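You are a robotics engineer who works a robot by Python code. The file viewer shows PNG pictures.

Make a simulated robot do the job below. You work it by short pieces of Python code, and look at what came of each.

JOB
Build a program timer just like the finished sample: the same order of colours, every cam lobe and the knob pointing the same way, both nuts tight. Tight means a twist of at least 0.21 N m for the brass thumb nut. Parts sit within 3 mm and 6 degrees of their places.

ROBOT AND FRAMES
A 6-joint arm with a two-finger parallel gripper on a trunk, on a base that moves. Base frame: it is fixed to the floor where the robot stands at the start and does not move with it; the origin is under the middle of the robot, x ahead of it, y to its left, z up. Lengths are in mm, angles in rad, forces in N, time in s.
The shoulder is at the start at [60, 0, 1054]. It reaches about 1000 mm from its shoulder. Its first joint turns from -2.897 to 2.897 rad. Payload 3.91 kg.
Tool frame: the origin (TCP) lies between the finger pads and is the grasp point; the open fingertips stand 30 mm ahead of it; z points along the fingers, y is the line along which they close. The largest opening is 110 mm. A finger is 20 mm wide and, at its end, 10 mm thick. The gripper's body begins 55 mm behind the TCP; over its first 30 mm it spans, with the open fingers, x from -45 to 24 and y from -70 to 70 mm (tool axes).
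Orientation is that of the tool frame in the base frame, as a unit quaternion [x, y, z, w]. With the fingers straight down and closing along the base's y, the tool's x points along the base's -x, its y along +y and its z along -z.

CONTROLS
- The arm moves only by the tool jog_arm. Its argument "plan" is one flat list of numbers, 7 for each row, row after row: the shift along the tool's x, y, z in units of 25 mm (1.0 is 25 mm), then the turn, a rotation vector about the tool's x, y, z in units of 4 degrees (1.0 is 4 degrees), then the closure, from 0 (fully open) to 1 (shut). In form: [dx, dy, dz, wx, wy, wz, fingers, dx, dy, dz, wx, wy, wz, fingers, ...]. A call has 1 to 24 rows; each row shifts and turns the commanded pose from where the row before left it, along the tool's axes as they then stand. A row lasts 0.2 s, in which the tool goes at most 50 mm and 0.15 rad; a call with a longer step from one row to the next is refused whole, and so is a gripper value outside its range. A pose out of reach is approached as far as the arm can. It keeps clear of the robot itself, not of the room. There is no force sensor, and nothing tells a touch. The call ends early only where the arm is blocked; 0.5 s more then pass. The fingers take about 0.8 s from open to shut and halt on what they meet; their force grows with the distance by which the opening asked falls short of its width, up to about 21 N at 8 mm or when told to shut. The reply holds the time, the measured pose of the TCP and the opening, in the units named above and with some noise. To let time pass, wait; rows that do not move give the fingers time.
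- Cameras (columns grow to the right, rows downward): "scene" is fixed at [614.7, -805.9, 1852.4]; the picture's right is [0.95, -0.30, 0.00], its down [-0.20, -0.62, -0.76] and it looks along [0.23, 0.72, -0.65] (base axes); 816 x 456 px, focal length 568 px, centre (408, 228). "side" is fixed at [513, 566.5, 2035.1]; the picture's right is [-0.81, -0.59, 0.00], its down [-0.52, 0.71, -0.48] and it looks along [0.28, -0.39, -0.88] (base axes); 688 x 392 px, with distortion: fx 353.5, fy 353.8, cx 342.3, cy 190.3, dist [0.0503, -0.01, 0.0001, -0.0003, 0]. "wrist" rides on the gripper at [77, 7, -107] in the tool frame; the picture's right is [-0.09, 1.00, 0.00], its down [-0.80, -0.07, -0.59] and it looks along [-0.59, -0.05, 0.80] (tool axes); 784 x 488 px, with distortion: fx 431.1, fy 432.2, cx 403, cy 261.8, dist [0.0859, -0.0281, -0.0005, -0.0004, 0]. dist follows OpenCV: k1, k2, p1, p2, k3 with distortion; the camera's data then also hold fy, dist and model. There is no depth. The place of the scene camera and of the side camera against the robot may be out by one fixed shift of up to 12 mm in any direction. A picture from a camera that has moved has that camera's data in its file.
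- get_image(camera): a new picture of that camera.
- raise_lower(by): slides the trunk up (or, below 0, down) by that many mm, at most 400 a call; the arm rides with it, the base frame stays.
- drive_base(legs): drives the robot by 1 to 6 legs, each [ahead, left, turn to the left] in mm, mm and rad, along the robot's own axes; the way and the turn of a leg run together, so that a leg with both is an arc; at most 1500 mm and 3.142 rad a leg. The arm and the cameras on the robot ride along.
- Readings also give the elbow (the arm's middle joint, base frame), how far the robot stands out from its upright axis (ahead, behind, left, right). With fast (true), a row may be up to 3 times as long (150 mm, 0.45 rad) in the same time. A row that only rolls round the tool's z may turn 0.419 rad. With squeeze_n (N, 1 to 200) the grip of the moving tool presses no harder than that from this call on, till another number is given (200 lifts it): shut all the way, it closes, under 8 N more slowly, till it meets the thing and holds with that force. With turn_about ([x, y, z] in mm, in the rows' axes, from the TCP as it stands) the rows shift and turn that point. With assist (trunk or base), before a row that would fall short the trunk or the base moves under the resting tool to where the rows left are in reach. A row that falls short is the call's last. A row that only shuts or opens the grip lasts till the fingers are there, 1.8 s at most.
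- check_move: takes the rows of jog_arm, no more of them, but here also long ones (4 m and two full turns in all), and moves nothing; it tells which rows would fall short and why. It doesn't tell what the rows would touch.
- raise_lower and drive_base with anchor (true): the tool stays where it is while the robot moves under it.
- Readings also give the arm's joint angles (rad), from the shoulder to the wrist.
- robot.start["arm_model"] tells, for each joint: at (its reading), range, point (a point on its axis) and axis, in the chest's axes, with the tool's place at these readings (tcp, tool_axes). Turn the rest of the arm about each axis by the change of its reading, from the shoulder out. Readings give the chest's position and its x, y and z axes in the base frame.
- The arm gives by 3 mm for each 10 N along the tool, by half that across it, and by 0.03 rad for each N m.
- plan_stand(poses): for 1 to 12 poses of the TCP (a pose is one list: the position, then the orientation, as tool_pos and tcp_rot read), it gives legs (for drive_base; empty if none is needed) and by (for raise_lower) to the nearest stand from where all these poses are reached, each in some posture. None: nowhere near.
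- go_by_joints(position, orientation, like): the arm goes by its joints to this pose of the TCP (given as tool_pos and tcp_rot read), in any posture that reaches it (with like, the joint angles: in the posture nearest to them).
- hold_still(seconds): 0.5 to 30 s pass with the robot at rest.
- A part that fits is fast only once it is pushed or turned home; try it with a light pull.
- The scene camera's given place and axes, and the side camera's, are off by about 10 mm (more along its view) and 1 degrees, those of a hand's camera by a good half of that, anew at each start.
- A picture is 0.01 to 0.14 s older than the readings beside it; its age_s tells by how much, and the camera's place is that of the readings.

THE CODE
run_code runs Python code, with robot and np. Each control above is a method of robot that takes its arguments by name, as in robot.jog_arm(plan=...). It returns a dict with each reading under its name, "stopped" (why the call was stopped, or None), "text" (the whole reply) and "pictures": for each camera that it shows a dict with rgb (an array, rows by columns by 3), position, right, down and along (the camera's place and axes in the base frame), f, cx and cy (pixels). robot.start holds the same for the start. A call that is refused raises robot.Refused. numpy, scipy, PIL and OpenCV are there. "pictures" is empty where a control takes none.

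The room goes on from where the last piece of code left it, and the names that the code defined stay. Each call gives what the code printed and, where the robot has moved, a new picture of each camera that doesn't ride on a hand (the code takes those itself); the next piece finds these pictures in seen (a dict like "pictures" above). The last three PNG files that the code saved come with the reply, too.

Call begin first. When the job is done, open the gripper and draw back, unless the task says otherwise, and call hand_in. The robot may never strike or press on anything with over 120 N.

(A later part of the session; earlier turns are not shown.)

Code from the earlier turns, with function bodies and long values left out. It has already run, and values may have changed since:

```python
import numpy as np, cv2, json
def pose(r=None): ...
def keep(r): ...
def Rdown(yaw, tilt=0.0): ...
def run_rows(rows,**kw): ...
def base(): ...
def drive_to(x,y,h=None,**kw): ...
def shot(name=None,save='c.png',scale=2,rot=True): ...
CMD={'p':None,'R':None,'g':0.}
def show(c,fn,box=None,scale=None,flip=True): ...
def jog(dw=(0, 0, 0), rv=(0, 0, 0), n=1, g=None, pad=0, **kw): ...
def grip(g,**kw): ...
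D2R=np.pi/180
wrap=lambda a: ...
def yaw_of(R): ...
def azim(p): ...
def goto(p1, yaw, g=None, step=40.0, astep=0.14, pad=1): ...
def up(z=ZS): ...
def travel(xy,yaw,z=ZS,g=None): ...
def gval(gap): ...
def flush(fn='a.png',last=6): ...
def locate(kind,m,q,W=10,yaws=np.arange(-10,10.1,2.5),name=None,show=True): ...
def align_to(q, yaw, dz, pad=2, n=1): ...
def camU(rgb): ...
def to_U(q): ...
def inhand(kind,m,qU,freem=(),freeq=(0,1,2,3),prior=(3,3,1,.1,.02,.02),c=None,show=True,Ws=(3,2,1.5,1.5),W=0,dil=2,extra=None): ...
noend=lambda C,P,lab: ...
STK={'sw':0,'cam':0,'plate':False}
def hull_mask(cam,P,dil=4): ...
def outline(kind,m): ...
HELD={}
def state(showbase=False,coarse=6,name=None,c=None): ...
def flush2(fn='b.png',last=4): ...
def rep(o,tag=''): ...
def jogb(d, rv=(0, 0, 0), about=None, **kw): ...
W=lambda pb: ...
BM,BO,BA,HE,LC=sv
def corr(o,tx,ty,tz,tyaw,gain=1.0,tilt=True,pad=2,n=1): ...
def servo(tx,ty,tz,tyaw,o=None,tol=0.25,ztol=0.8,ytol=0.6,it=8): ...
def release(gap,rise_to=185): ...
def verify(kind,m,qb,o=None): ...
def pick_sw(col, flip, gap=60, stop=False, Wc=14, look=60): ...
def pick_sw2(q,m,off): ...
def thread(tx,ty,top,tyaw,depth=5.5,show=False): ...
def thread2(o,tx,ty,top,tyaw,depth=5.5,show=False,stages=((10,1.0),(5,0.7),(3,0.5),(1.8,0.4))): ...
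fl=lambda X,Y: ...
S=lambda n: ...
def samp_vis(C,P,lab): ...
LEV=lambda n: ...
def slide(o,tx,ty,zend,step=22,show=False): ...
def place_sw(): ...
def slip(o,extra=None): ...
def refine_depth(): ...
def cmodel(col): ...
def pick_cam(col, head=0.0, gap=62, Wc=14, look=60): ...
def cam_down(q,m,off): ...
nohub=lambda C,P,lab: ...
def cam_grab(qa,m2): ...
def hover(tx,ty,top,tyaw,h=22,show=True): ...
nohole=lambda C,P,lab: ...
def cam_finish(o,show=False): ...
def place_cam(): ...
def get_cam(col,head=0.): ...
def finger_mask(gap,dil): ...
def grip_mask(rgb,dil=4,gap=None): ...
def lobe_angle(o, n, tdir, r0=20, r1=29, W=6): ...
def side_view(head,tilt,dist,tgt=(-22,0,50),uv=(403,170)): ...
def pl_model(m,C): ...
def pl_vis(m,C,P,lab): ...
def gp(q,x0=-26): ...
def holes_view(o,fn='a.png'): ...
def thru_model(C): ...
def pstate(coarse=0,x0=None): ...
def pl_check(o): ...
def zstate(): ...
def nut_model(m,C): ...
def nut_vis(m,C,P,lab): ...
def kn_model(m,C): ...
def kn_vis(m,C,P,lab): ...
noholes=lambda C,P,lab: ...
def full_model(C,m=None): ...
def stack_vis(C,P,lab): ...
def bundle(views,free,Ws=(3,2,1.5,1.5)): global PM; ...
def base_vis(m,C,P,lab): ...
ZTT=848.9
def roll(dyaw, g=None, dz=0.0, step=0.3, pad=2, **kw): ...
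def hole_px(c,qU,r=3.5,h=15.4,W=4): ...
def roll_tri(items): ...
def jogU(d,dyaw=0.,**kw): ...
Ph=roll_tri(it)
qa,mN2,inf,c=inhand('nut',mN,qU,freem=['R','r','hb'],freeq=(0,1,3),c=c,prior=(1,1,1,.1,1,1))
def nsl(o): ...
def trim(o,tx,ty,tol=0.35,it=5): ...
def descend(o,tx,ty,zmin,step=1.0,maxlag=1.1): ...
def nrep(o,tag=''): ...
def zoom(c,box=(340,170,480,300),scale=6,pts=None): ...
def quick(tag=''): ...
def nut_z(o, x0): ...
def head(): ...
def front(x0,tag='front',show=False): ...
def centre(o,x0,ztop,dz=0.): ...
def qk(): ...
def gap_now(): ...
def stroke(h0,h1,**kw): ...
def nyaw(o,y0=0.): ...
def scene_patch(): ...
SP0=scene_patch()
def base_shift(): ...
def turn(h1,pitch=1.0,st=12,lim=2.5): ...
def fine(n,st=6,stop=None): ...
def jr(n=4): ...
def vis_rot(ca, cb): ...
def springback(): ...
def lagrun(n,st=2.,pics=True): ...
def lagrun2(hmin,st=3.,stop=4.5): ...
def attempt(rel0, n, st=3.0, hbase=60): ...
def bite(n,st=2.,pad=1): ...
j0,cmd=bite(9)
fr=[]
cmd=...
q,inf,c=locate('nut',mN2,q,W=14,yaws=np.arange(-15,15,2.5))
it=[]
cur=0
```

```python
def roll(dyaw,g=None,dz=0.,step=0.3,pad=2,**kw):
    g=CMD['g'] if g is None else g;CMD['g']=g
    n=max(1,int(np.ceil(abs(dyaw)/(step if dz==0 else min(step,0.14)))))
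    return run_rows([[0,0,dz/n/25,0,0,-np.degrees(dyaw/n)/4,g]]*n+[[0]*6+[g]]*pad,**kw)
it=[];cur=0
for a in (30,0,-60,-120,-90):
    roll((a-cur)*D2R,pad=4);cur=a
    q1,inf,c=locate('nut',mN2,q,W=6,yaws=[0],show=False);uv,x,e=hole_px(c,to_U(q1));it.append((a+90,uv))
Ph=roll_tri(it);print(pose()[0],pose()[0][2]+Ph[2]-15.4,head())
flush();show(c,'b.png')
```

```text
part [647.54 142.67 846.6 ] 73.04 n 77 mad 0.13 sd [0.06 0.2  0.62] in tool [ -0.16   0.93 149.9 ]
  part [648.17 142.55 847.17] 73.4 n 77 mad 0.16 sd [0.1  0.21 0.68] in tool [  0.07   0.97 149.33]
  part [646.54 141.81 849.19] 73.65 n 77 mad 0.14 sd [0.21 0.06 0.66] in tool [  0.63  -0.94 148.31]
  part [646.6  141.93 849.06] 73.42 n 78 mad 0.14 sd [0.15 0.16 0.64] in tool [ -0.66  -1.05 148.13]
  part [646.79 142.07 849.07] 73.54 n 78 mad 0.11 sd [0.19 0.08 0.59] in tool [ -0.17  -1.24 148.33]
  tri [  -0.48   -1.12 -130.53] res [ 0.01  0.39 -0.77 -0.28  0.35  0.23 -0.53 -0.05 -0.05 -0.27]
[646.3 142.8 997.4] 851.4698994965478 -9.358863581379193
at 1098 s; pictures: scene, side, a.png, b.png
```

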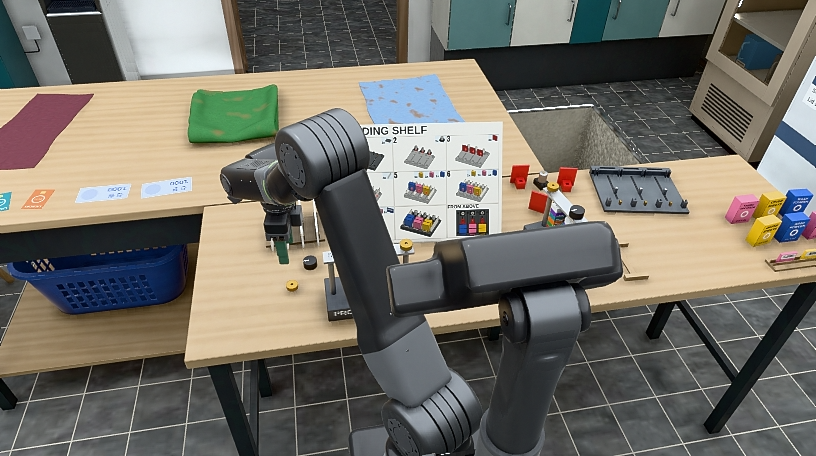

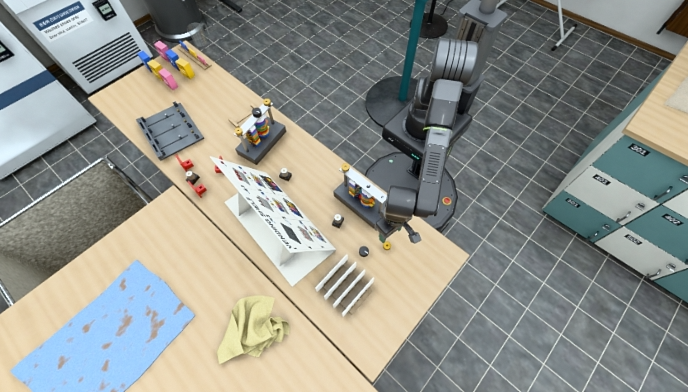

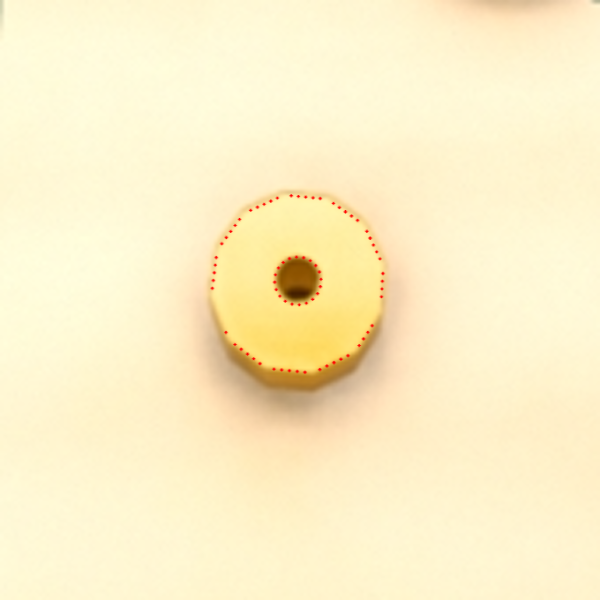

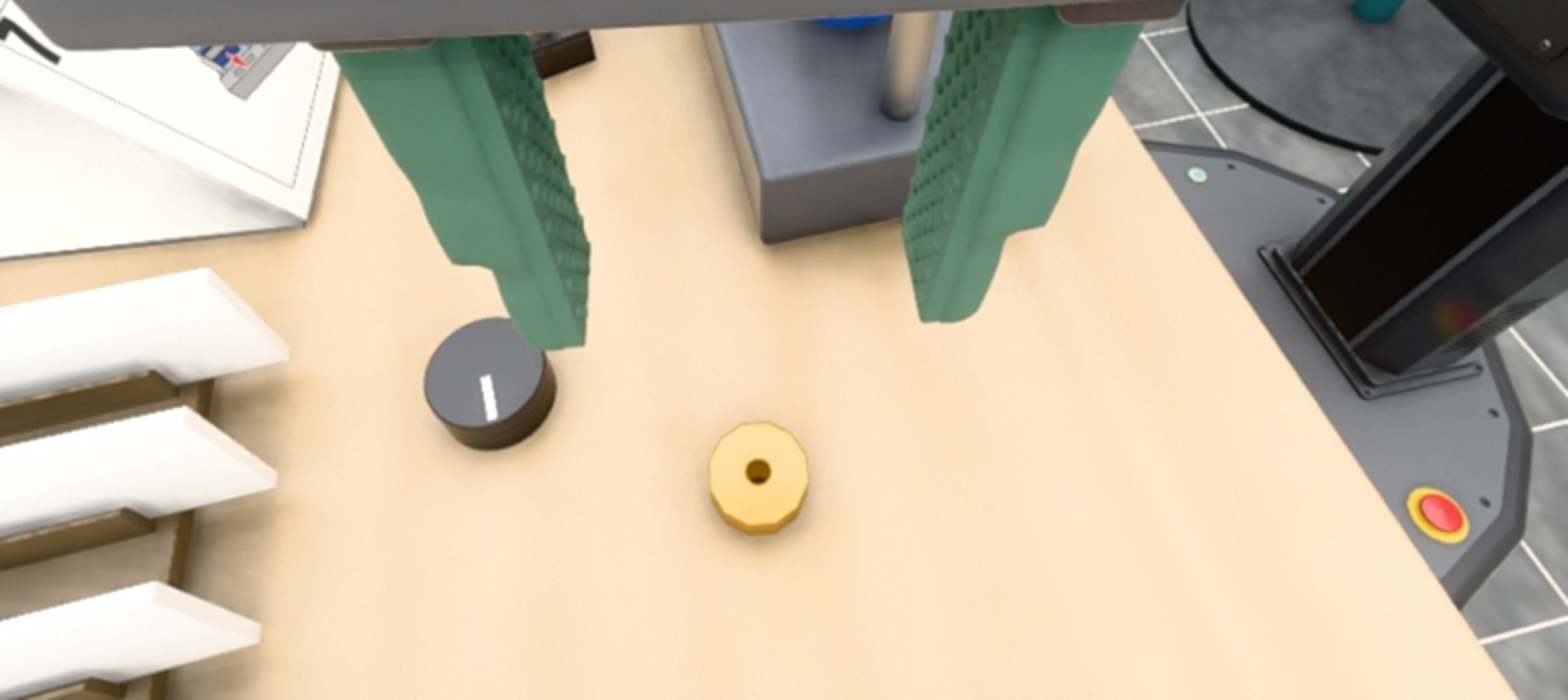

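```python
jogU([Ph[0],Ph[1],-(pose()[0][2]-(ZTT+34+18))],n=5,pad=3)
def rtri(angs,zg):
    it=[];cur=0
    for a in angs:
        roll((a-cur)*D2R,pad=4);cur=a;c=shot(save=None);uv,x,e=hole_px(c,np.array([0,0,zg]),W=7);it.append((a,uv));print('   ',a,x,e)
    return roll_tri(it),c
Ph,c=rtri((-35,35,70,0),-52.);print(pose()[0][2]+Ph[2]-15.4)
qa,_,inf,c=inhand('nut',mN2,np.array([Ph[0],Ph[1],Ph[2]-15.4,0,0,0]),freeq=(0,1,2,3),c=c,prior=(2,2,2,.1,1,1))
flush()
```

```text
-35 [0.82 0.74 3.57] 0.07530812493041078
    35 [ 1.24 -0.2   3.54] 0.0909968932812066
    70 [ 0.7  -0.54  3.56] 0.09670347834067573
    0 [1.85 0.47 3.55] 0.061006169853836695
  tri [  0.87   0.34 -35.84] res [ 0.09  0.27 -0.11  0.22 -0.45  0.82 -0.49 -1.29]
849.6642194105801
  in hand [  1.43   0.49 -51.47] [-0.72  0.    0.  ] {} n 87 mad 0.14 sd [0.17 0.03 0.29]
at 1107 s; pictures: scene, side, a.png
```

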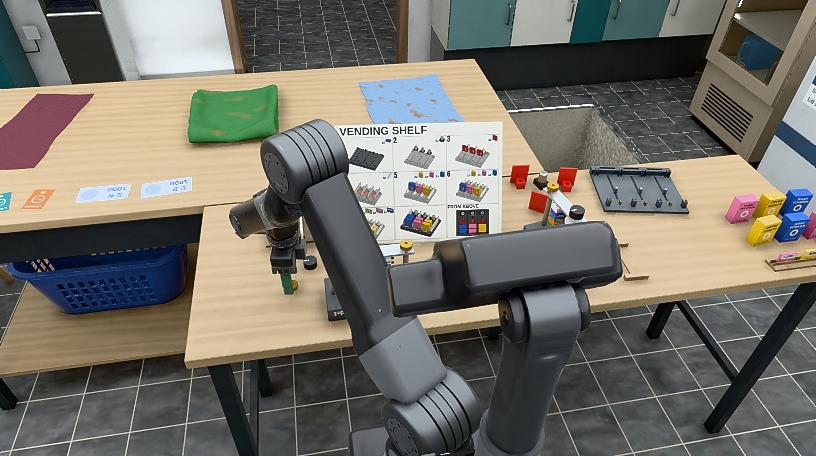

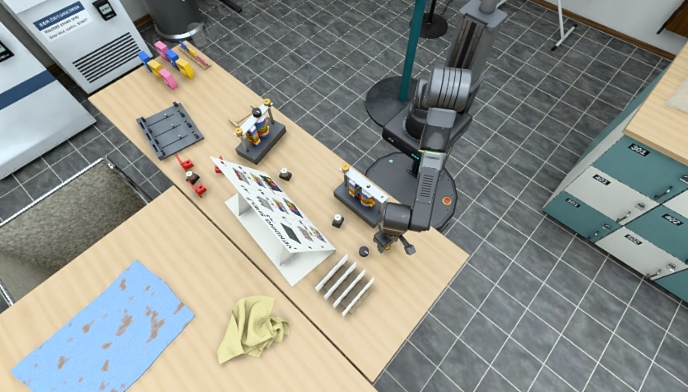

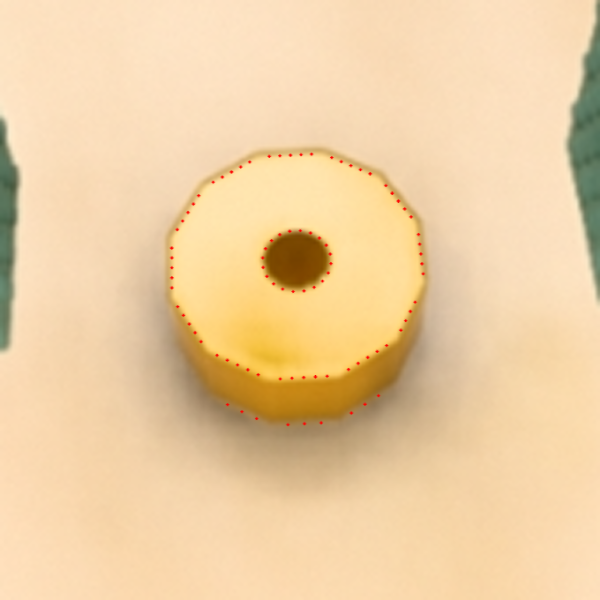

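```python
jogU([1.3,0.45,-17.8],n=3,pad=3)
qa,_,inf,c=inhand('nut',mN2,np.array([0,0,-33.6,0,0,0]),freeq=(0,1,2,3),prior=(2,2,1,.1,1,1),W=4)
print(hole_px(c,qa));assert abs(qa[:2]).max()<1.3 and abs(qa[2]+33.6)<1.3
grip(gval(34));g=grip(1.0);print('gap',g);assert 24<g<28.5
jog([0,0,25],n=3,pad=2)
qb,_,inf,c=inhand('nut',mN2,qa,freeq=(0,1,3),prior=(1,1,1,.1,1,1));uv,x,e=hole_px(c,qa);print(uv,x,robot.hold_still(seconds=0.5)['finger_gap'])
qb[:2]=x[:2];qb[3]=0
HELD.clear();HELD.update(kind='nut',m=mN2,q=qb.copy(),extra=None)
flush()
```

```text
in hand [ -0.08  -0.39 -33.55] [-0.77  0.    0.  ] {} n 88 mad 0.12 sd [0.17 0.03 0.25]
(array([407.14, 223.82]), array([-0.02, -0.39,  3.57]), np.float64(0.059163302150907475))
gap 26.0
  in hand [  0.51   0.04 -33.55] [-0.61  0.    0.  ] {} n 72 mad 0.15 sd [0.03 0.04 0.02]
[408.6  225.28] [0.59 0.06 3.57] 26.0
at 1111 s; pictures: scene, side, a.png
```

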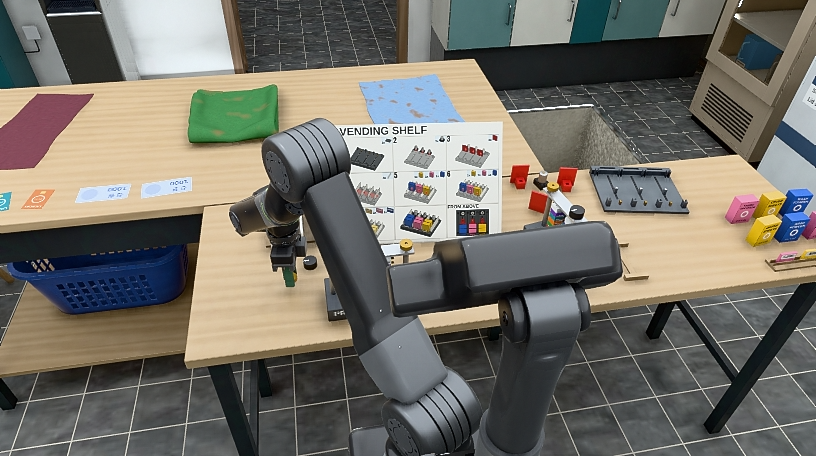

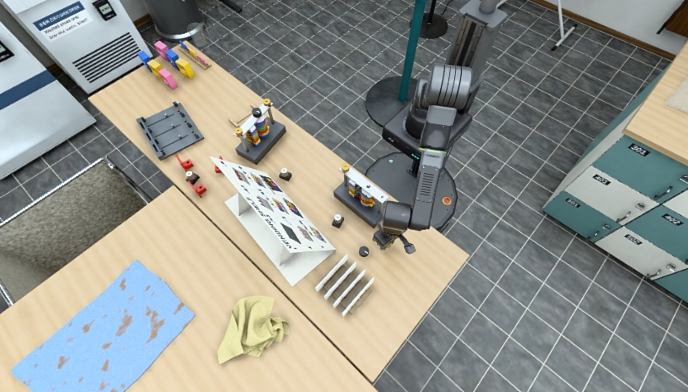

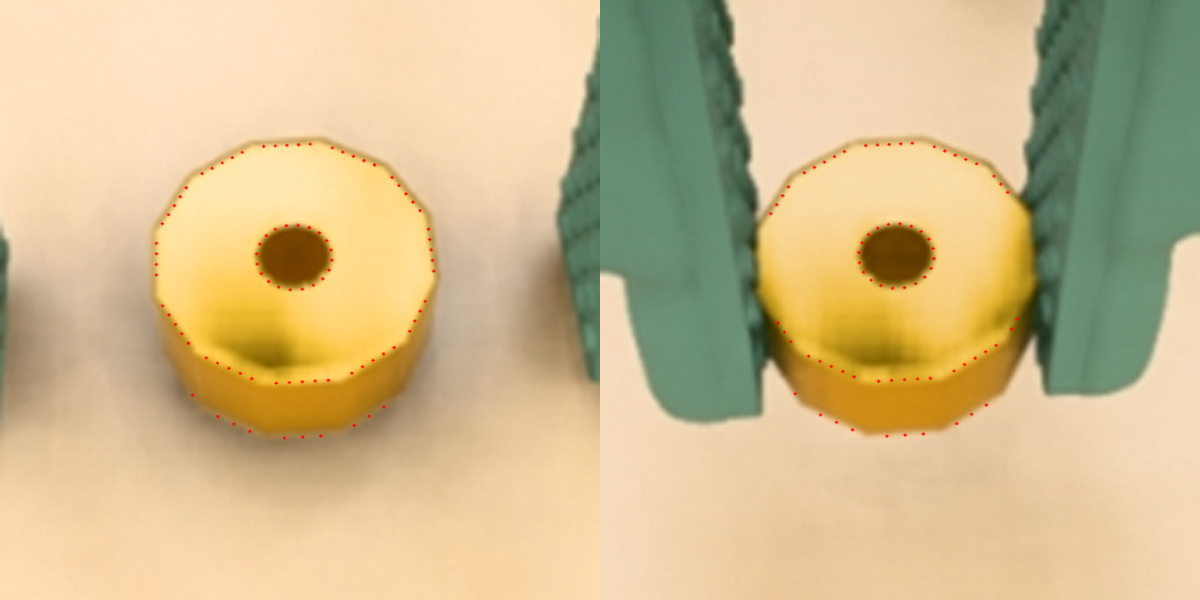

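```python
qz,_,inf,c=inhand('nut',mN2,qb,freeq=(0,1,2,3),prior=(1,1,.7,.1,1,1),show=False)
HELD['q'][2]=(qz[2]+qb[2])/2;HELD['q'][:2]=hole_px(c,HELD['q'])[1][:2];print(HELD['q'])
o=hover(-82,0,124.6,np.pi/2,h=22);print(nsl(o));assert o['inf']['n']>120 and o['inf']['mad']<0.35
for dz,gain in((10,1.),(5,.7),(2.5,.6)):
    corr(o,-82,0,124.6+dz,np.pi/2,gain=gain,tilt=dz>6,pad=3);o=state(dz<3);rep(o,'near')
o=trim(o,-82,0)
flush2()
```

```text
in hand [  0.31   0.05 -33.25] [-0.6  0.   0. ] {} n 72 mad 0.21 sd [0.22 0.04 0.31]
[  0.49   0.09 -33.4    0.     0.     0.  ]
  hover part [-82.01  -0.73 145.39] yaw 90.15 tilt [ 0.13 -0.4 ] n 186 mad 0.18 sd [0.07 0.08 0.17] d [-0.79 -0.54 -0.23]
  slip [-0.08 -0.03 -0.5   0.16]
[ 0.05 -0.03  0.1 ]
near part [-82.46  -0.19 134.65] yaw 90.14 tilt [0.22 0.15] n 177 mad 0.17 sd [0.06 0.07 0.14] d [-1.34 -0.49  0.58]
near part [-82.22   0.47 128.99] yaw 90.12 tilt [0.2 0.3] n 167 mad 0.29 sd [0.08 0.08 0.17] d [-0.79  0.8  -1.37]
near part [-82.99   0.05 127.53] yaw 90.15 tilt [0.19 0.11] n 174 mad 0.16 sd [0.06 0.07 0.14] d [-1.5  -0.81  0.49]
  trim part [-81.68  -0.44 127.77] yaw 90.14 tilt [0.21 0.18] n 177 mad 0.18 sd [0.07 0.07 0.14] d [-0.6  -0.68  1.4 ]
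  trim part [-82.25   0.47 127.04] yaw 90.15 tilt [0.21 0.15] n 176 mad 0.16 sd [0.06 0.07 0.13] d [-0.87 -0.42 -0.73]
  trim part [-81.95   0.15 127.25] yaw 90.14 tilt [0.2  0.15] n 177 mad 0.14 sd [0.06 0.07 0.13] d [-0.81 -0.37 -0.81]
at 1123 s; pictures: scene, side, b.png
```

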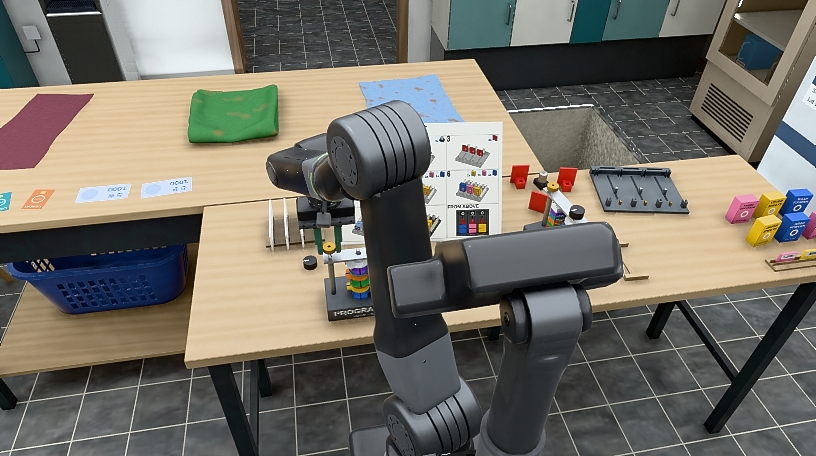

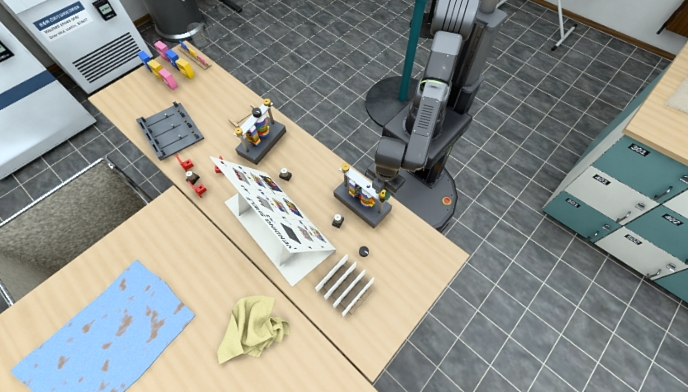

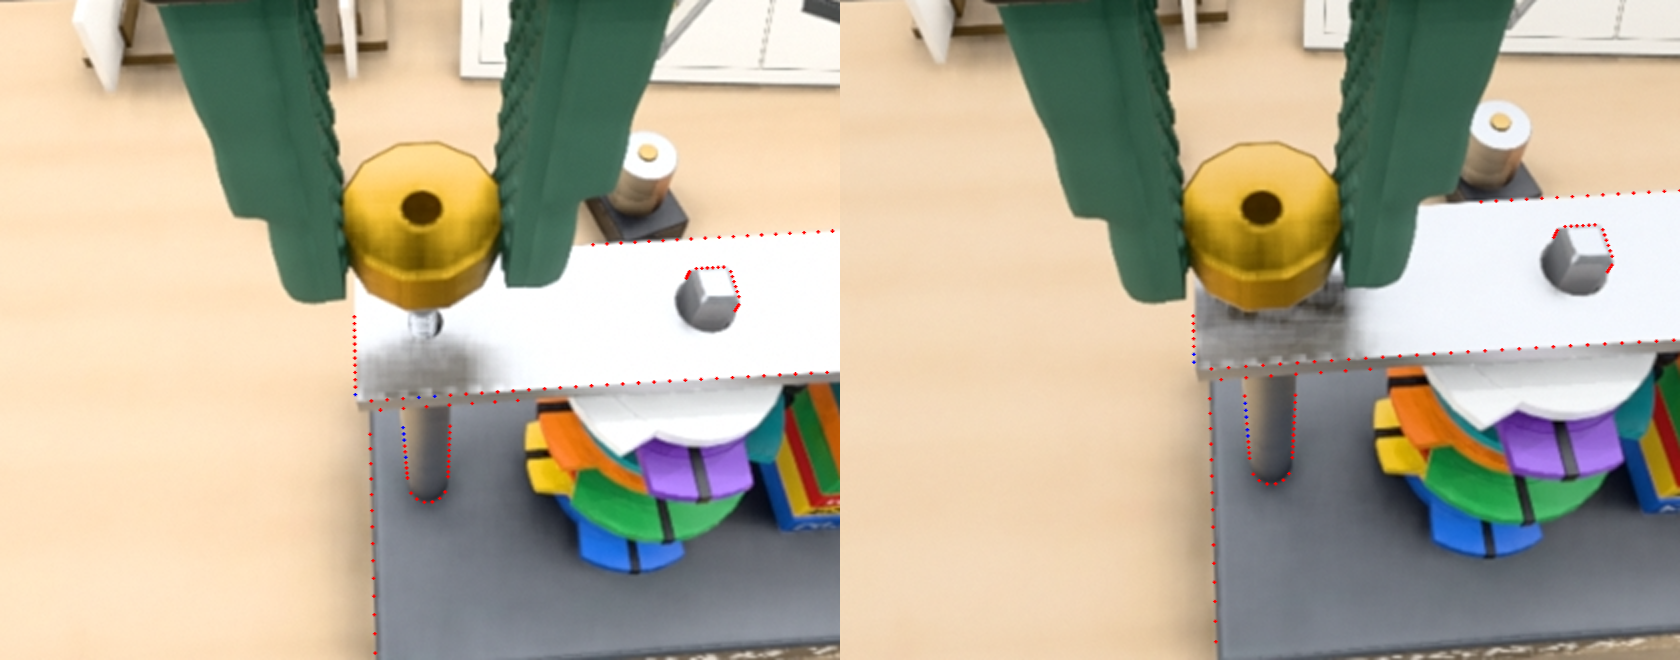

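```python
o,zc=descend(o,-82.15,0,115,maxlag=0.95)
```

```text
cmd 126.2 lag -0.09 slip 0.05 -0.01 part [-82.19  -0.2  126.16] yaw 90.16 tilt [0.2  0.22] n 172 mad 0.15 sd [0.06 0.07 0.13] d [-0.68 -0.58 -0.9 ]
  cmd 125.2 lag 0.24 slip 0.04 -0.01 part [-82.64   0.64 125.49] yaw 90.14 tilt [0.18 0.09] n 175 mad 0.15 sd [0.06 0.08 0.14] d [-0.12 -1.21  0.16]
  cmd 124.2 lag -0.01 slip 0.06 -0.01 part [-82.09   0.15 124.24] yaw 90.17 tilt [0.24 0.21] n 173 mad 0.13 sd [0.06 0.07 0.13] d [-0.84  0.95 -0.56]
  cmd 123.2 lag 0.08 slip 0.05 -0.02 part [-81.73  -0.09 123.33] yaw 90.15 tilt [0.24 0.28] n 172 mad 0.18 sd [0.07 0.07 0.14] d [-0.21  0.09  0.71]
  cmd 122.2 lag 0.07 slip 0.05 -0.02 part [-81.92  -0.57 122.32] yaw 90.16 tilt [0.22 0.15] n 173 mad 0.17 sd [0.06 0.07 0.13] d [-1.26  0.17 -1.06]
  cmd 121.2 lag -0.12 slip 0.05 -0.01 part [-81.8   -0.39 121.13] yaw 90.16 tilt [0.23 0.2 ] n 171 mad 0.19 sd [0.06 0.07 0.13] d [ 0.35 -0.39 -0.28]
  cmd 120.2 lag 0.11 slip 0.04 -0.01 part [-82.37   0.46 120.36] yaw 90.15 tilt [0.21 0.19] n 171 mad 0.14 sd [0.06 0.07 0.13] d [-1.01 -0.45 -0.12]
  cmd 119.2 lag 0.04 slip 0.06 -0.02 part [-82.03  -0.14 119.28] yaw 90.16 tilt [0.2  0.07] n 170 mad 0.15 sd [0.06 0.08 0.14] d [-0.87 -0.12 -0.57]
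  cmd 118.2 lag 0.26 slip 0.04 -0.01 part [-81.85  -0.34 118.5 ] yaw 90.13 tilt [0.17 0.1 ] n 171 mad 0.16 sd [0.06 0.07 0.13] d [-0.34  0.07 -0.51]
  cmd 117.2 lag -0.65 slip -0.65 -0.01 part [-82.26   0.26 116.6 ] yaw 90.17 tilt [0.22 0.2 ] n 167 mad 0.14 sd [0.06 0.07 0.12] d [-0.73 -1.24 -0.49]
STOPPED
at 1130 s; pictures: scene, side
```

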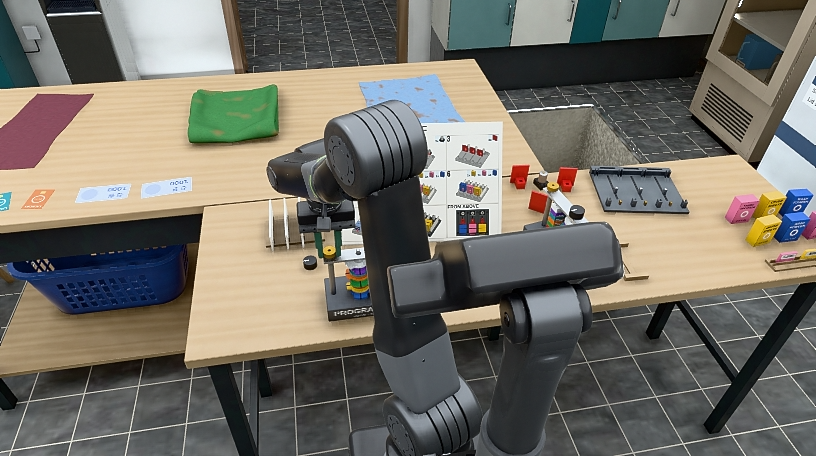

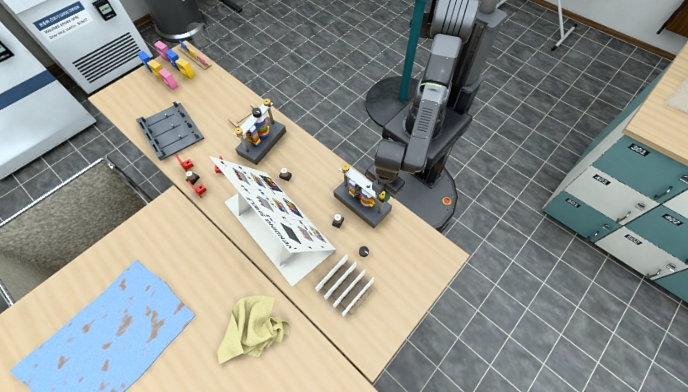

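```python
def scene_patch():
    r=robot.get_image(camera='scene');im=r['pictures']['scene']['rgb'];return cv2.cvtColor(im[288:328,318:362],cv2.COLOR_RGB2GRAY).astype(np.float32)
SP0=SP0[:,:44].copy();print('base shift since before the first nut',base_shift());SP0=scene_patch()
jogb([0,0,-1.5],pad=2);o=state();nrep(o,'pressed')
def turn(h1,pitch=1.0,st=14,lim=6.):
    h=head();r0,sl,c=qk();L=['rel %.1f slip %.1f |'%(r0,sl[0])];ok=True;hist=[0.]
    while h>h1+0.5:
        d=min(st,h-h1);r_=roll(-d*D2R,dz=pitch*d/360,pad=2);h-=d;r,sl,c=qk();bs=base_shift();L.append('%.0f:%.1f/%.1f'%(h,r,r_['finger_gap'])+(' bs%.2f'%bs if bs>0.15 else ''))
        hist.append(hist[-1]+(r-r0+10)%30-10);r0=r
        if len(hist)>2 and hist[-1]-hist[-3]>16: L.append('SLIP');ok=False;break
        if bs>0.4: L.append('BASE MOVED');ok=False;break
    print(' ',*L,'slip %.1f'%sl[0]);return ok,c
print(np.degrees(azim(pose()[0])-BA))
ok,c=turn(-55)
grip(gval(44));o,zt,ny=front(-82,show=True);flush2()
```

```text
base shift since before the first nut 0.08781338483095169
pressed nut [-82.31   0.23 116.63] toolyaw 90.16 tilt [0.2  0.11] slip -0.66 -0.01 rel yaw -6.0 (0.57) n 167 mad 0.15 dyaw 0.25 d [-0.77 -1.25 -0.42]
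106.06659439484376
  rel -6.0 slip -0.7 | 76:-5.3/25.2 62:-5.1/25.2 48:-5.3/25.2 34:-5.8/25.2 20:-5.5/25.2 6:-6.2/25.2 -8:-6.0/25.2 -22:-6.5/25.2 -36:-7.2/25.2 -50:-6.5/25.2 -55:-6.7/25.2 slip -0.6
front nut top [-82.16   0.01 131.12] tcp [-81.77  -0.42 148.93] tilt [-0.03  0.37] nut yaw -0.7 n 165 mad 0.19 dyaw 0.18 d [-0.76  0.65 -0.04]
at 1144 s; pictures: scene, side, b.png
```

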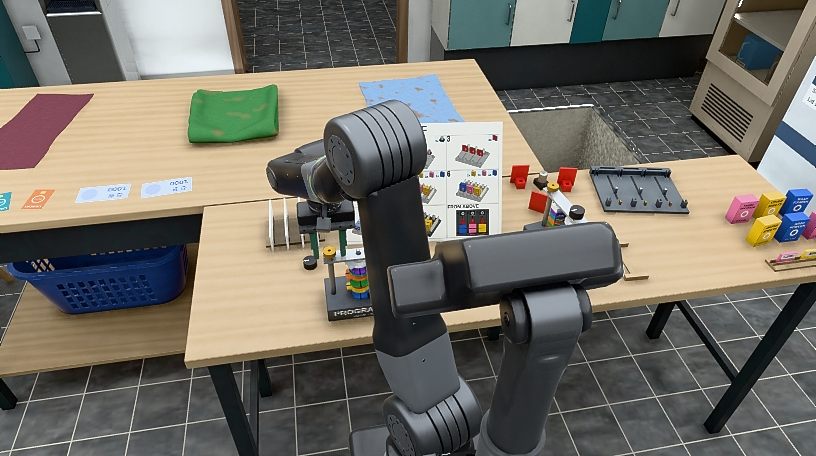

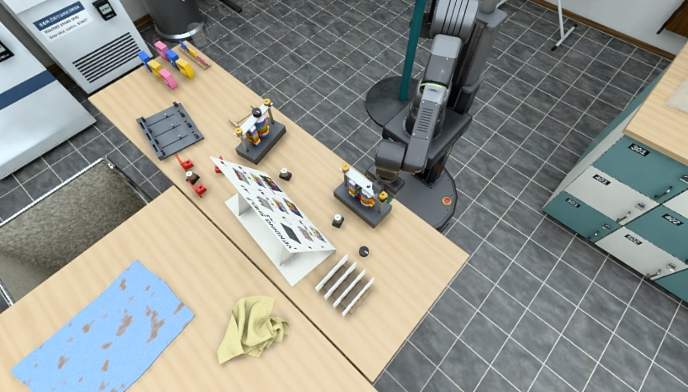

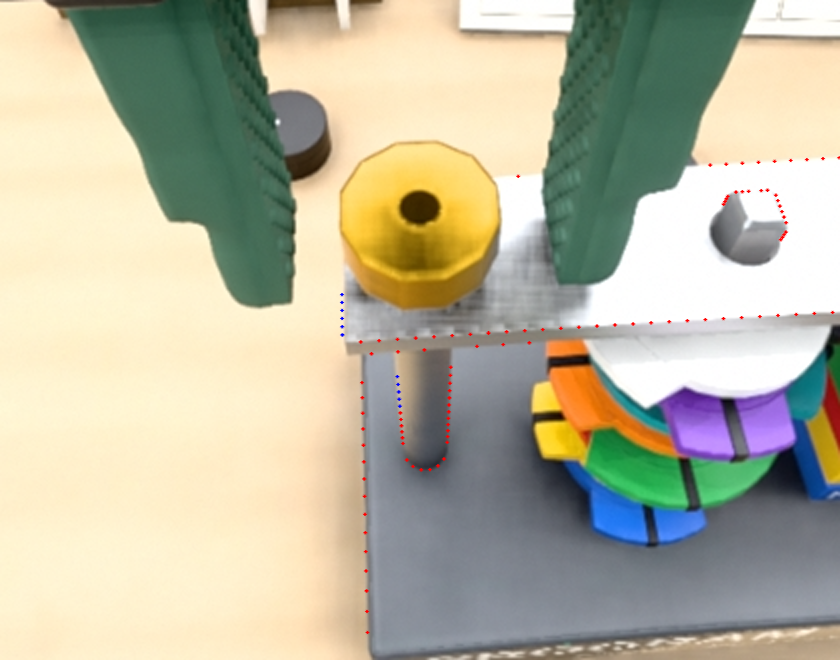

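```python
for i in range(3):
    o=centre(o,-82,zt,dz=-0.3)
    ok,c=stroke(260,-55)
    if not ok: break
    grip(gval(44));o,zt,ny=front(-82)
```

```text
centred tcp [-82.4    0.35 149.42]
  gap 25.1
  rel 8.1 slip 0.9 | 246:8.3/25.1 232:8.5/25.1 218:7.5/25.1 204:7.2/25.1 190:7.6/25.1 176:6.8/25.1 162:8.3/25.1 148:8.6/25.1 134:9.3/25.1 120:8.5/25.1 106:8.7/25.1 92:8.2/25.1 78:9.0/25.1 64:8.9/25.1 50:8.8/25.1 36:8.8/25.1 22:8.6/25.1 8:8.5/25.1 -6:8.2/25.1 -20:7.0/25.1 -34:7.2/25.1 -48:6.6/25.1 -55:6.7/25.1 slip 0.8
front nut top [-82.28   0.02 130.18] tcp [-82.46  -0.35 149.15] tilt [-0.04  0.18] nut yaw 13.4 n 166 mad 0.17 dyaw 0.23 d [ 0.68 -0.87 -0.48]
  centred tcp [-82.02   0.31 148.56]
  gap 25.4
  rel -7.0 slip 0.9 | 246:-7.3/25.4 232:-7.5/25.4 218:-7.5/25.4 204:-7.8/25.4 190:-8.2/25.4 176:-7.6/25.4 162:-7.7/25.4 148:-7.6/25.4 134:-6.5/25.4 120:-6.8/25.4 106:-6.6/25.4 92:-6.9/25.4 78:-6.7/25.4 64:-6.5/25.4 50:-6.3/25.4 36:-6.0/25.4 22:-6.4/25.4 8:-6.6/25.4 -6:-6.6/25.4 bs0.17 -20:-7.4/25.4 -34:-7.4/25.4 -48:-7.7/25.4 -55:-8.3/25.4 slip 0.7
front nut top [-82.19   0.01 129.23] tcp [-82.22   0.4  147.92] tilt [-0.24  0.23] nut yaw -1.7 n 166 mad 0.18 dyaw 0.32 d [ 0.16 -1.06  1.64]
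  centred tcp [-81.98  -0.1  147.38]
  gap 25.3
  rel 7.7 slip 0.4 | 246:8.0/25.3 232:7.3/25.3 218:6.8/25.3 bs0.19 204:6.5/25.3 bs0.16 190:7.2/25.3 bs0.17 176:7.3/25.3 bs0.17 162:8.0/25.3 148:8.4/25.3 134:8.6/25.3 120:8.2/25.3 106:8.0/25.3 92:7.7/25.3 78:8.3/25.3 64:8.6/25.3 50:8.2/25.3 bs0.16 36:8.6/25.3 bs0.18 22:8.0/25.3 8:7.2/25.3 bs0.16 -6:6.4/25.3 bs0.17 -20:5.8/25.3 bs0.17 -34:6.6/25.3 -48:6.2/25.3 bs0.16 -55:6.4/25.3 bs0.16 slip 0.2
front nut top [-82.19   0.01 128.39] tcp [-82.03  -0.57 147.18] tilt [-0.2   0.24] nut yaw 13.6 n 162 mad 0.18 dyaw 0.46 d [-0.06 -1.04  0.13]
at 1233 s; pictures: scene, side
```

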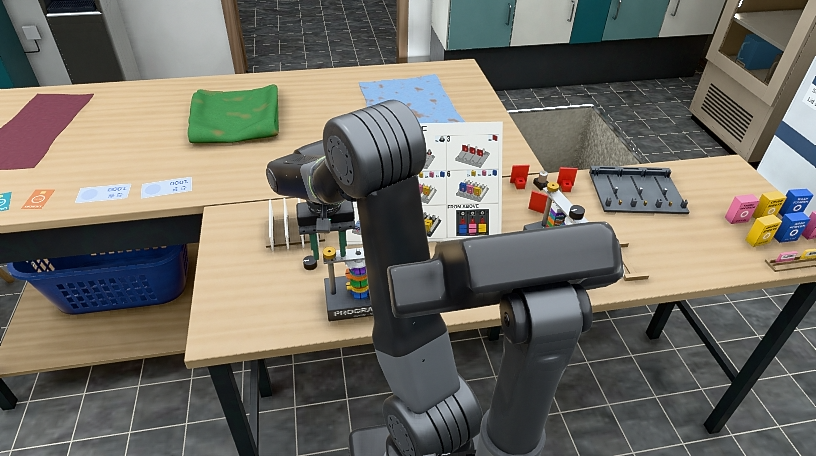

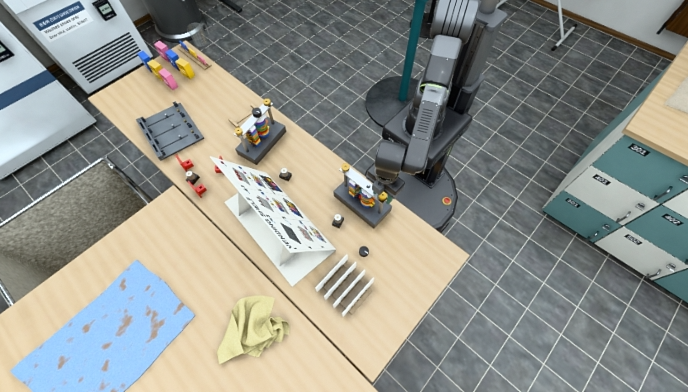

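```python
def tighten(h0,hmin,st=6.):
    roll((h0+5*st-head())*D2R,step=0.4,pad=2);r=keep(robot.hold_still(seconds=0.5));j0=r['joint angles'][6];cmd=0;fr=[]
    for k in range(5):
        r=roll(-st*D2R,pad=1);cmd+=st*D2R;fr.append((cmd-(r['joint angles'][6]-j0))*1000)
    f0=np.mean(fr);grip(gval(33));g=grip(1.0);r0=qk()[0];adv=0;L=[];A=[0];print('  gap',g,'rel %.1f'%r0,'free lag',np.round(fr,1));res='limit'
    while head()-st>hmin:
        r=roll(-st*D2R,dz=st/360,pad=1);cmd+=st*D2R;lag=(cmd-(r['joint angles'][6]-j0))*1000-f0;ry,sl,c=qk();adv+=st-((ry-r0+15)%30-15);r0=ry;bs=base_shift();A.append(adv)
        L.append('[h %.0f rel %.1f adv %.0f lag %.1f gap %.1f bs %.2f]'%(head(),ry,adv,lag,r['finger_gap'],bs))
        if bs>0.45: res='BASE MOVED';break
        if len(A)>3 and A[-1]-A[-3]<0.35*2*st: res='SLIP';break
    for i in range(0,len(L),3): print('  ',*L[i:i+3])
    print(res);return res
SP0=scene_patch()
o=centre(o,-82,zt,dz=-0.8)
res=tighten(215,-58)
```

```text
centred tcp [-82.5    0.33 146.76]
  gap 25.5 rel 7.0 free lag [ 2.7 -3.6  6.2  4.9  8.6]
   [h 209 rel 7.0 adv 6 lag -4.4 gap 25.5 bs 0.01] [h 203 rel 7.2 adv 12 lag -3.7 gap 25.5 bs 0.02] [h 197 rel 6.7 adv 18 lag -6.0 gap 25.5 bs 0.02]
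   [h 191 rel 7.0 adv 24 lag -2.3 gap 25.5 bs 0.01] [h 185 rel 7.1 adv 30 lag -2.6 gap 25.5 bs 0.06] [h 179 rel 7.0 adv 36 lag -7.8 gap 25.5 bs 0.02]
   [h 173 rel 7.2 adv 42 lag -1.1 gap 25.5 bs 0.06] [h 167 rel 7.4 adv 48 lag -2.4 gap 25.5 bs 0.03] [h 161 rel 7.2 adv 54 lag -3.7 gap 25.5 bs 0.01]
   [h 155 rel 7.6 adv 59 lag -4.0 gap 25.5 bs 0.05] [h 149 rel 7.4 adv 66 lag -0.2 gap 25.5 bs 0.03] [h 143 rel 7.8 adv 71 lag -4.5 gap 25.5 bs 0.03]
   [h 137 rel 8.1 adv 77 lag -5.8 gap 25.5 bs 0.02] [h 131 rel 8.0 adv 83 lag -2.1 gap 25.5 bs 0.03] [h 125 rel 8.1 adv 89 lag -6.4 gap 25.5 bs 0.03]
   [h 119 rel 8.0 adv 95 lag -7.6 gap 25.5 bs 0.01] [h 113 rel 7.7 adv 101 lag -0.9 gap 25.5 bs 0.01] [h 107 rel 7.5 adv 108 lag 0.8 gap 25.5 bs 0.04]
   [h 101 rel 7.7 adv 113 lag 1.5 gap 25.5 bs 0.03] [h 95 rel 7.4 adv 120 lag -2.8 gap 25.5 bs 0.02] [h 90 rel 7.7 adv 125 lag 5.0 gap 25.5 bs 0.05]
   [h 83 rel 7.8 adv 131 lag 2.7 gap 25.5 bs 0.04] [h 77 rel 8.1 adv 137 lag 1.4 gap 25.5 bs 0.04] [h 71 rel 8.8 adv 142 lag -0.9 gap 25.5 bs 0.03]
   [h 65 rel 9.0 adv 148 lag 0.8 gap 25.5 bs 0.04] [h 59 rel 8.4 adv 155 lag 1.6 gap 25.5 bs 0.04] [h 53 rel 8.8 adv 160 lag 6.3 gap 25.5 bs 0.04]
   [h 47 rel 7.8 adv 167 lag 3.0 gap 25.5 bs 0.06] [h 41 rel 8.6 adv 172 lag 0.7 gap 25.5 bs 0.09] [h 36 rel 8.2 adv 179 lag 6.4 gap 25.5 bs 0.02]
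   [h 29 rel 9.1 adv 184 lag 3.2 gap 25.5 bs 0.01] [h 23 rel 8.5 adv 191 lag 0.9 gap 25.5 bs 0.02] [h 17 rel 7.6 adv 197 lag 6.6 gap 25.5 bs 0.01]
   [h 11 rel 8.2 adv 203 lag 3.3 gap 25.5 bs 0.06] [h 5 rel 7.6 adv 209 lag -2.0 gap 25.5 bs 0.05] [h -1 rel 6.6 adv 216 lag 0.8 gap 25.5 bs 0.07]
   [h -7 rel 6.3 adv 223 lag -2.5 gap 25.5 bs 0.05] [h -13 rel 6.1 adv 229 lag 1.2 gap 25.5 bs 0.04] [h -19 rel 6.4 adv 235 lag -2.1 gap 25.5 bs 0.06]
   [h -25 rel 6.2 adv 241 lag -0.4 gap 25.5 bs 0.01] [h -30 rel 6.2 adv 247 lag 4.3 gap 25.5 bs 0.01] [h -37 rel 6.4 adv 253 lag 1.1 gap 25.5 bs 0.03]
   [h -43 rel 6.3 adv 259 lag -0.2 gap 25.5 bs 0.03] [h -49 rel 6.5 adv 264 lag -2.5 gap 25.5 bs 0.08] [h -55 rel 6.0 adv 271 lag 1.2 gap 25.5 bs 0.07]
limit
at 1268 s; pictures: scene, side
```

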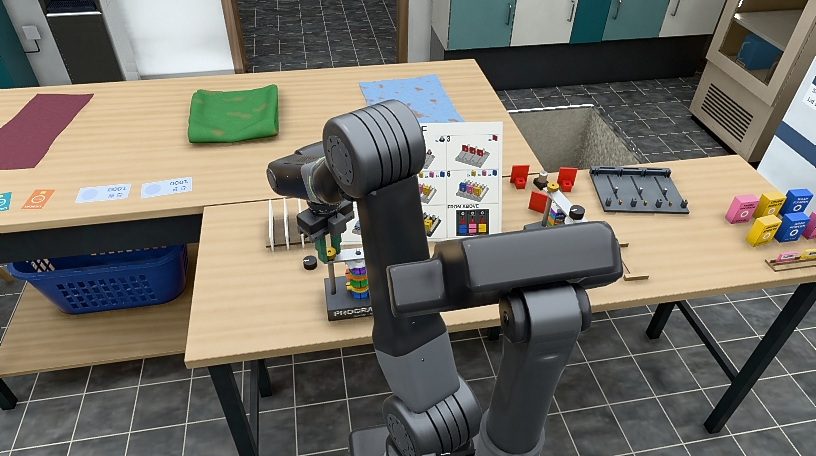

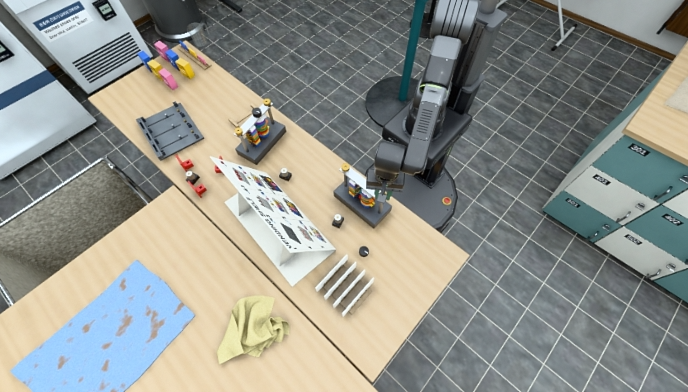

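```python
grip(gval(44));o,zt,ny=front(-82)
o=centre(o,-82,zt,dz=-0.8)
res=tighten(215,-58)
```

```text
front nut top [-82.2    0.01 127.45] tcp [-81.71   0.11 146.09] tilt [-0.06  0.17] nut yaw 13.3 n 163 mad 0.17 dyaw 0.48 d [-0.76 -0.24 -0.03]
  centred tcp [-82.15  -0.28 144.83]
  gap 25.4 rel 7.5 free lag [ 4.7 -0.6  1.2  1.9 -0.4]
   [h 209 rel 7.6 adv 6 lag -3.0 gap 25.4 bs 0.04] [h 203 rel 7.5 adv 12 lag -5.3 gap 25.4 bs 0.07] [h 197 rel 7.5 adv 18 lag -3.6 gap 25.4 bs 0.05]
   [h 191 rel 7.7 adv 24 lag 0.1 gap 25.4 bs 0.04] [h 185 rel 8.0 adv 29 lag -3.2 gap 25.4 bs 0.04] [h 179 rel 8.2 adv 35 lag -5.4 gap 25.4 bs 0.05]
   [h 173 rel 8.0 adv 42 lag -6.7 gap 25.4 bs 0.03] [h 167 rel 7.9 adv 48 lag -2.0 gap 25.4 bs 0.03] [h 161 rel 7.9 adv 54 lag -1.3 gap 25.4 bs 0.04]
   [h 155 rel 7.8 adv 60 lag -3.6 gap 25.4 bs 0.07] [h 149 rel 7.8 adv 66 lag 2.2 gap 25.4 bs 0.03] [h 143 rel 8.8 adv 71 lag 1.9 gap 25.4 bs 0.03]
   [h 137 rel 8.5 adv 77 lag 3.6 gap 25.4 bs 0.03] [h 131 rel 8.4 adv 83 lag 5.3 gap 25.4 bs 0.04] [h 126 rel 8.4 adv 89 lag 9.0 gap 25.4 bs 0.03]
   [h 119 rel 8.3 adv 95 lag 5.8 gap 25.4 bs 0.05] [h 114 rel 8.0 adv 101 lag 10.5 gap 25.4 bs 0.04] [h 108 rel 8.3 adv 107 lag 10.2 gap 25.4 bs 0.05]
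   [h 101 rel 8.6 adv 113 lag 8.9 gap 25.4 bs 0.05] [h 95 rel 8.0 adv 119 lag 6.6 gap 25.4 bs 0.05] [h 89 rel 8.0 adv 125 lag 7.4 gap 25.4 bs 0.07]
   [h 83 rel 9.1 adv 130 lag 0.1 gap 25.4 bs 0.05] [h 78 rel 9.1 adv 136 lag 11.8 gap 25.4 bs 0.07] [h 71 rel 9.4 adv 142 lag 6.5 gap 25.4 bs 0.01]
   [h 66 rel 9.8 adv 148 lag 10.2 gap 25.4 bs 0.05] [h 60 rel 9.8 adv 154 lag 7.0 gap 25.4 bs 0.05] [h 53 rel 9.6 adv 160 lag 8.7 gap 25.4 bs 0.09]
   [h 48 rel 9.5 adv 166 lag 14.4 gap 25.4 bs 0.07] [h 42 rel 10.4 adv 171 lag 10.1 gap 25.4 bs 0.03] [h 36 rel 10.1 adv 177 lag 10.8 gap 25.5 bs 0.05]
   [h 30 rel 9.6 adv 184 lag 12.6 gap 25.5 bs 0.04] [h 24 rel 10.1 adv 189 lag 5.3 gap 25.5 bs 0.09] [h 18 rel 10.1 adv 195 lag 9.0 gap 25.5 bs 0.06]
   [h 12 rel 11.0 adv 200 lag 10.7 gap 25.5 bs 0.04] [h 6 rel 10.7 adv 207 lag 10.4 gap 25.5 bs 0.06] [h -0 rel -14.4 adv 208 lag 5.2 gap 26.2 bs 0.09]
   [h -7 rel -8.7 adv 208 lag 1.9 gap 26.8 bs 0.10]
SLIP
at 1301 s; pictures: scene, side
```

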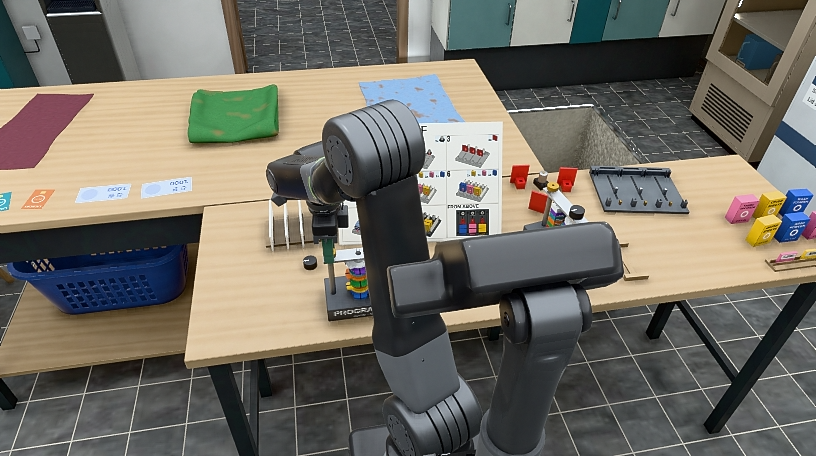

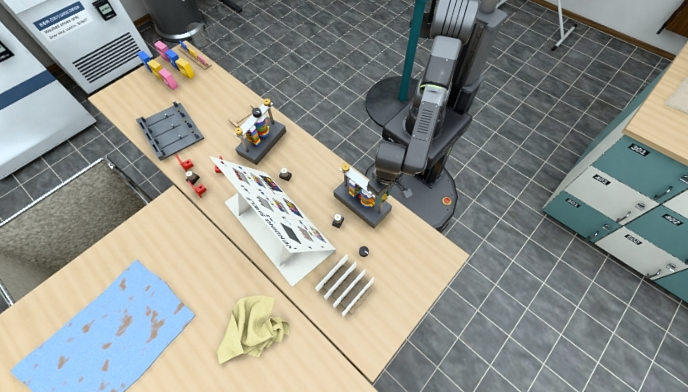

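```python
hflat=head()+((qk()[0]-7.5)%30);print(hflat)
grip(gval(44));o,zt,ny=front(-82);o=centre(o,-82,zt,dz=-0.5)
def load_test(hf,d=4.5):
    roll((hf+6-head())*D2R,step=0.4,pad=1);roll(-6*D2R,pad=2);grip(gval(33));g=grip(1.0);ra=qk()[0]
    r=roll(-d*D2R,pad=1);j1=r['joint angles'][6];g1=r['finger_gap'];rb=qk()[0]
    r=keep(robot.hold_still(seconds=0.5));j2=r['joint angles'][6]
    grip(gval(40));r=keep(robot.hold_still(seconds=0.5));j3=r['joint angles'][6];rc=qk()[0]
    print('  gap %.1f %.1f rel %.1f %.1f %.1f  relax %.0f spring-back %.0f mrad  bs %.2f'%(g,g1,ra,rb,rc,(j2-j1)*1000,(j3-j1)*1000,base_shift()))
    return hf-(d-((rc-ra+15)%30-15))
hf=hflat+90
for k in range(4): hf=load_test(hf);print(hf)
```

```text
7.437202931103461
front nut top [-82.2    0.01 127.38] tcp [-82.65  -0.65 145.23] tilt [-0.02  0.3 ] nut yaw 14.8 n 160 mad 0.18 dyaw 0.56 d [-0.06  0.86  0.04]
  centred tcp [-81.95   0.43 144.9 ]
  gap 25.6 25.5 rel 7.0 9.4 9.9  relax 5 spring-back 14 mrad  bs 0.05
95.87364816730951
  gap 25.1 25.4 rel 7.0 9.4 10.5  relax 7 spring-back 14 mrad  bs 0.05
94.92465066975092
  gap 25.2 25.6 rel 6.7 9.7 10.6  relax 7 spring-back 16 mrad  bs 0.07
94.27104616230463
  gap 25.5 25.4 rel 6.6 9.5 10.2  relax 5 spring-back 5 mrad  bs 0.06
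93.35819482868646
at 1325 s; pictures: scene, side
```

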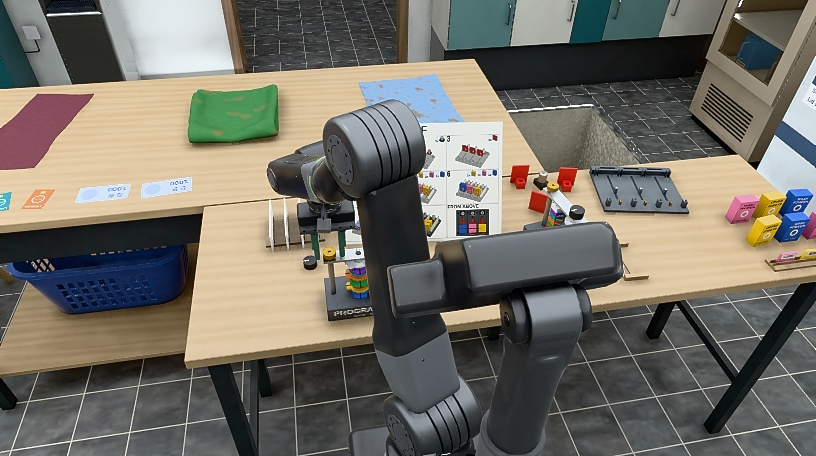

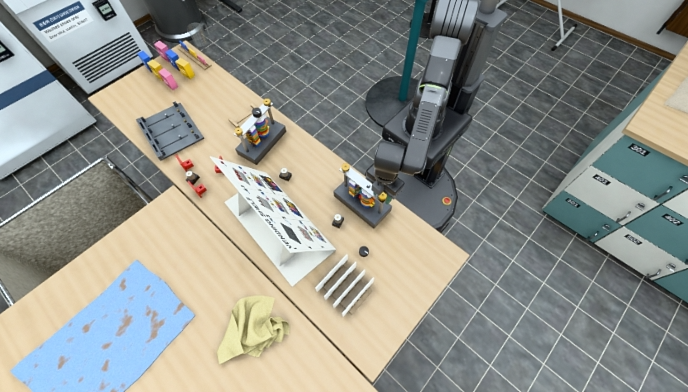

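```python
def free_test(hf,d=4.5):
    roll((hf+6-head())*D2R,step=0.4,pad=1);roll(-6*D2R,pad=2);grip(gval(46));grip(gval(40))
    r=roll(-d*D2R,pad=1);j1=r['joint angles'][6];qk()
    r=keep(robot.hold_still(seconds=0.5));j2=r['joint angles'][6]
    grip(gval(46));r=keep(robot.hold_still(seconds=0.5));j3=r['joint angles'][6]
    print('  free: relax %.0f spring-back %.0f mrad'%((j2-j1)*1000,(j3-j1)*1000))
for k in range(4): free_test(hf)
for k in range(4): hf=load_test(hf);print(hf)
```

```text
free: relax 0 spring-back 0 mrad
  free: relax -1 spring-back 0 mrad
  free: relax -2 spring-back -2 mrad
  free: relax 0 spring-back 2 mrad
  gap 25.4 25.6 rel 6.6 10.3 10.6  relax 7 spring-back 13 mrad  bs 0.06
92.85843896931146
  gap 25.5 25.5 rel 6.2 9.1 9.7  relax 6 spring-back 6 mrad  bs 0.06
91.8942132002685
  gap 25.1 25.4 rel 6.0 9.9 10.7  relax 5 spring-back 13 mrad  bs 0.09
92.0932755476806
  gap 25.7 25.5 rel 5.3 8.2 9.4  relax 5 spring-back 3 mrad  bs 0.08
91.64092874592279
at 1367 s; pictures: scene, side
```

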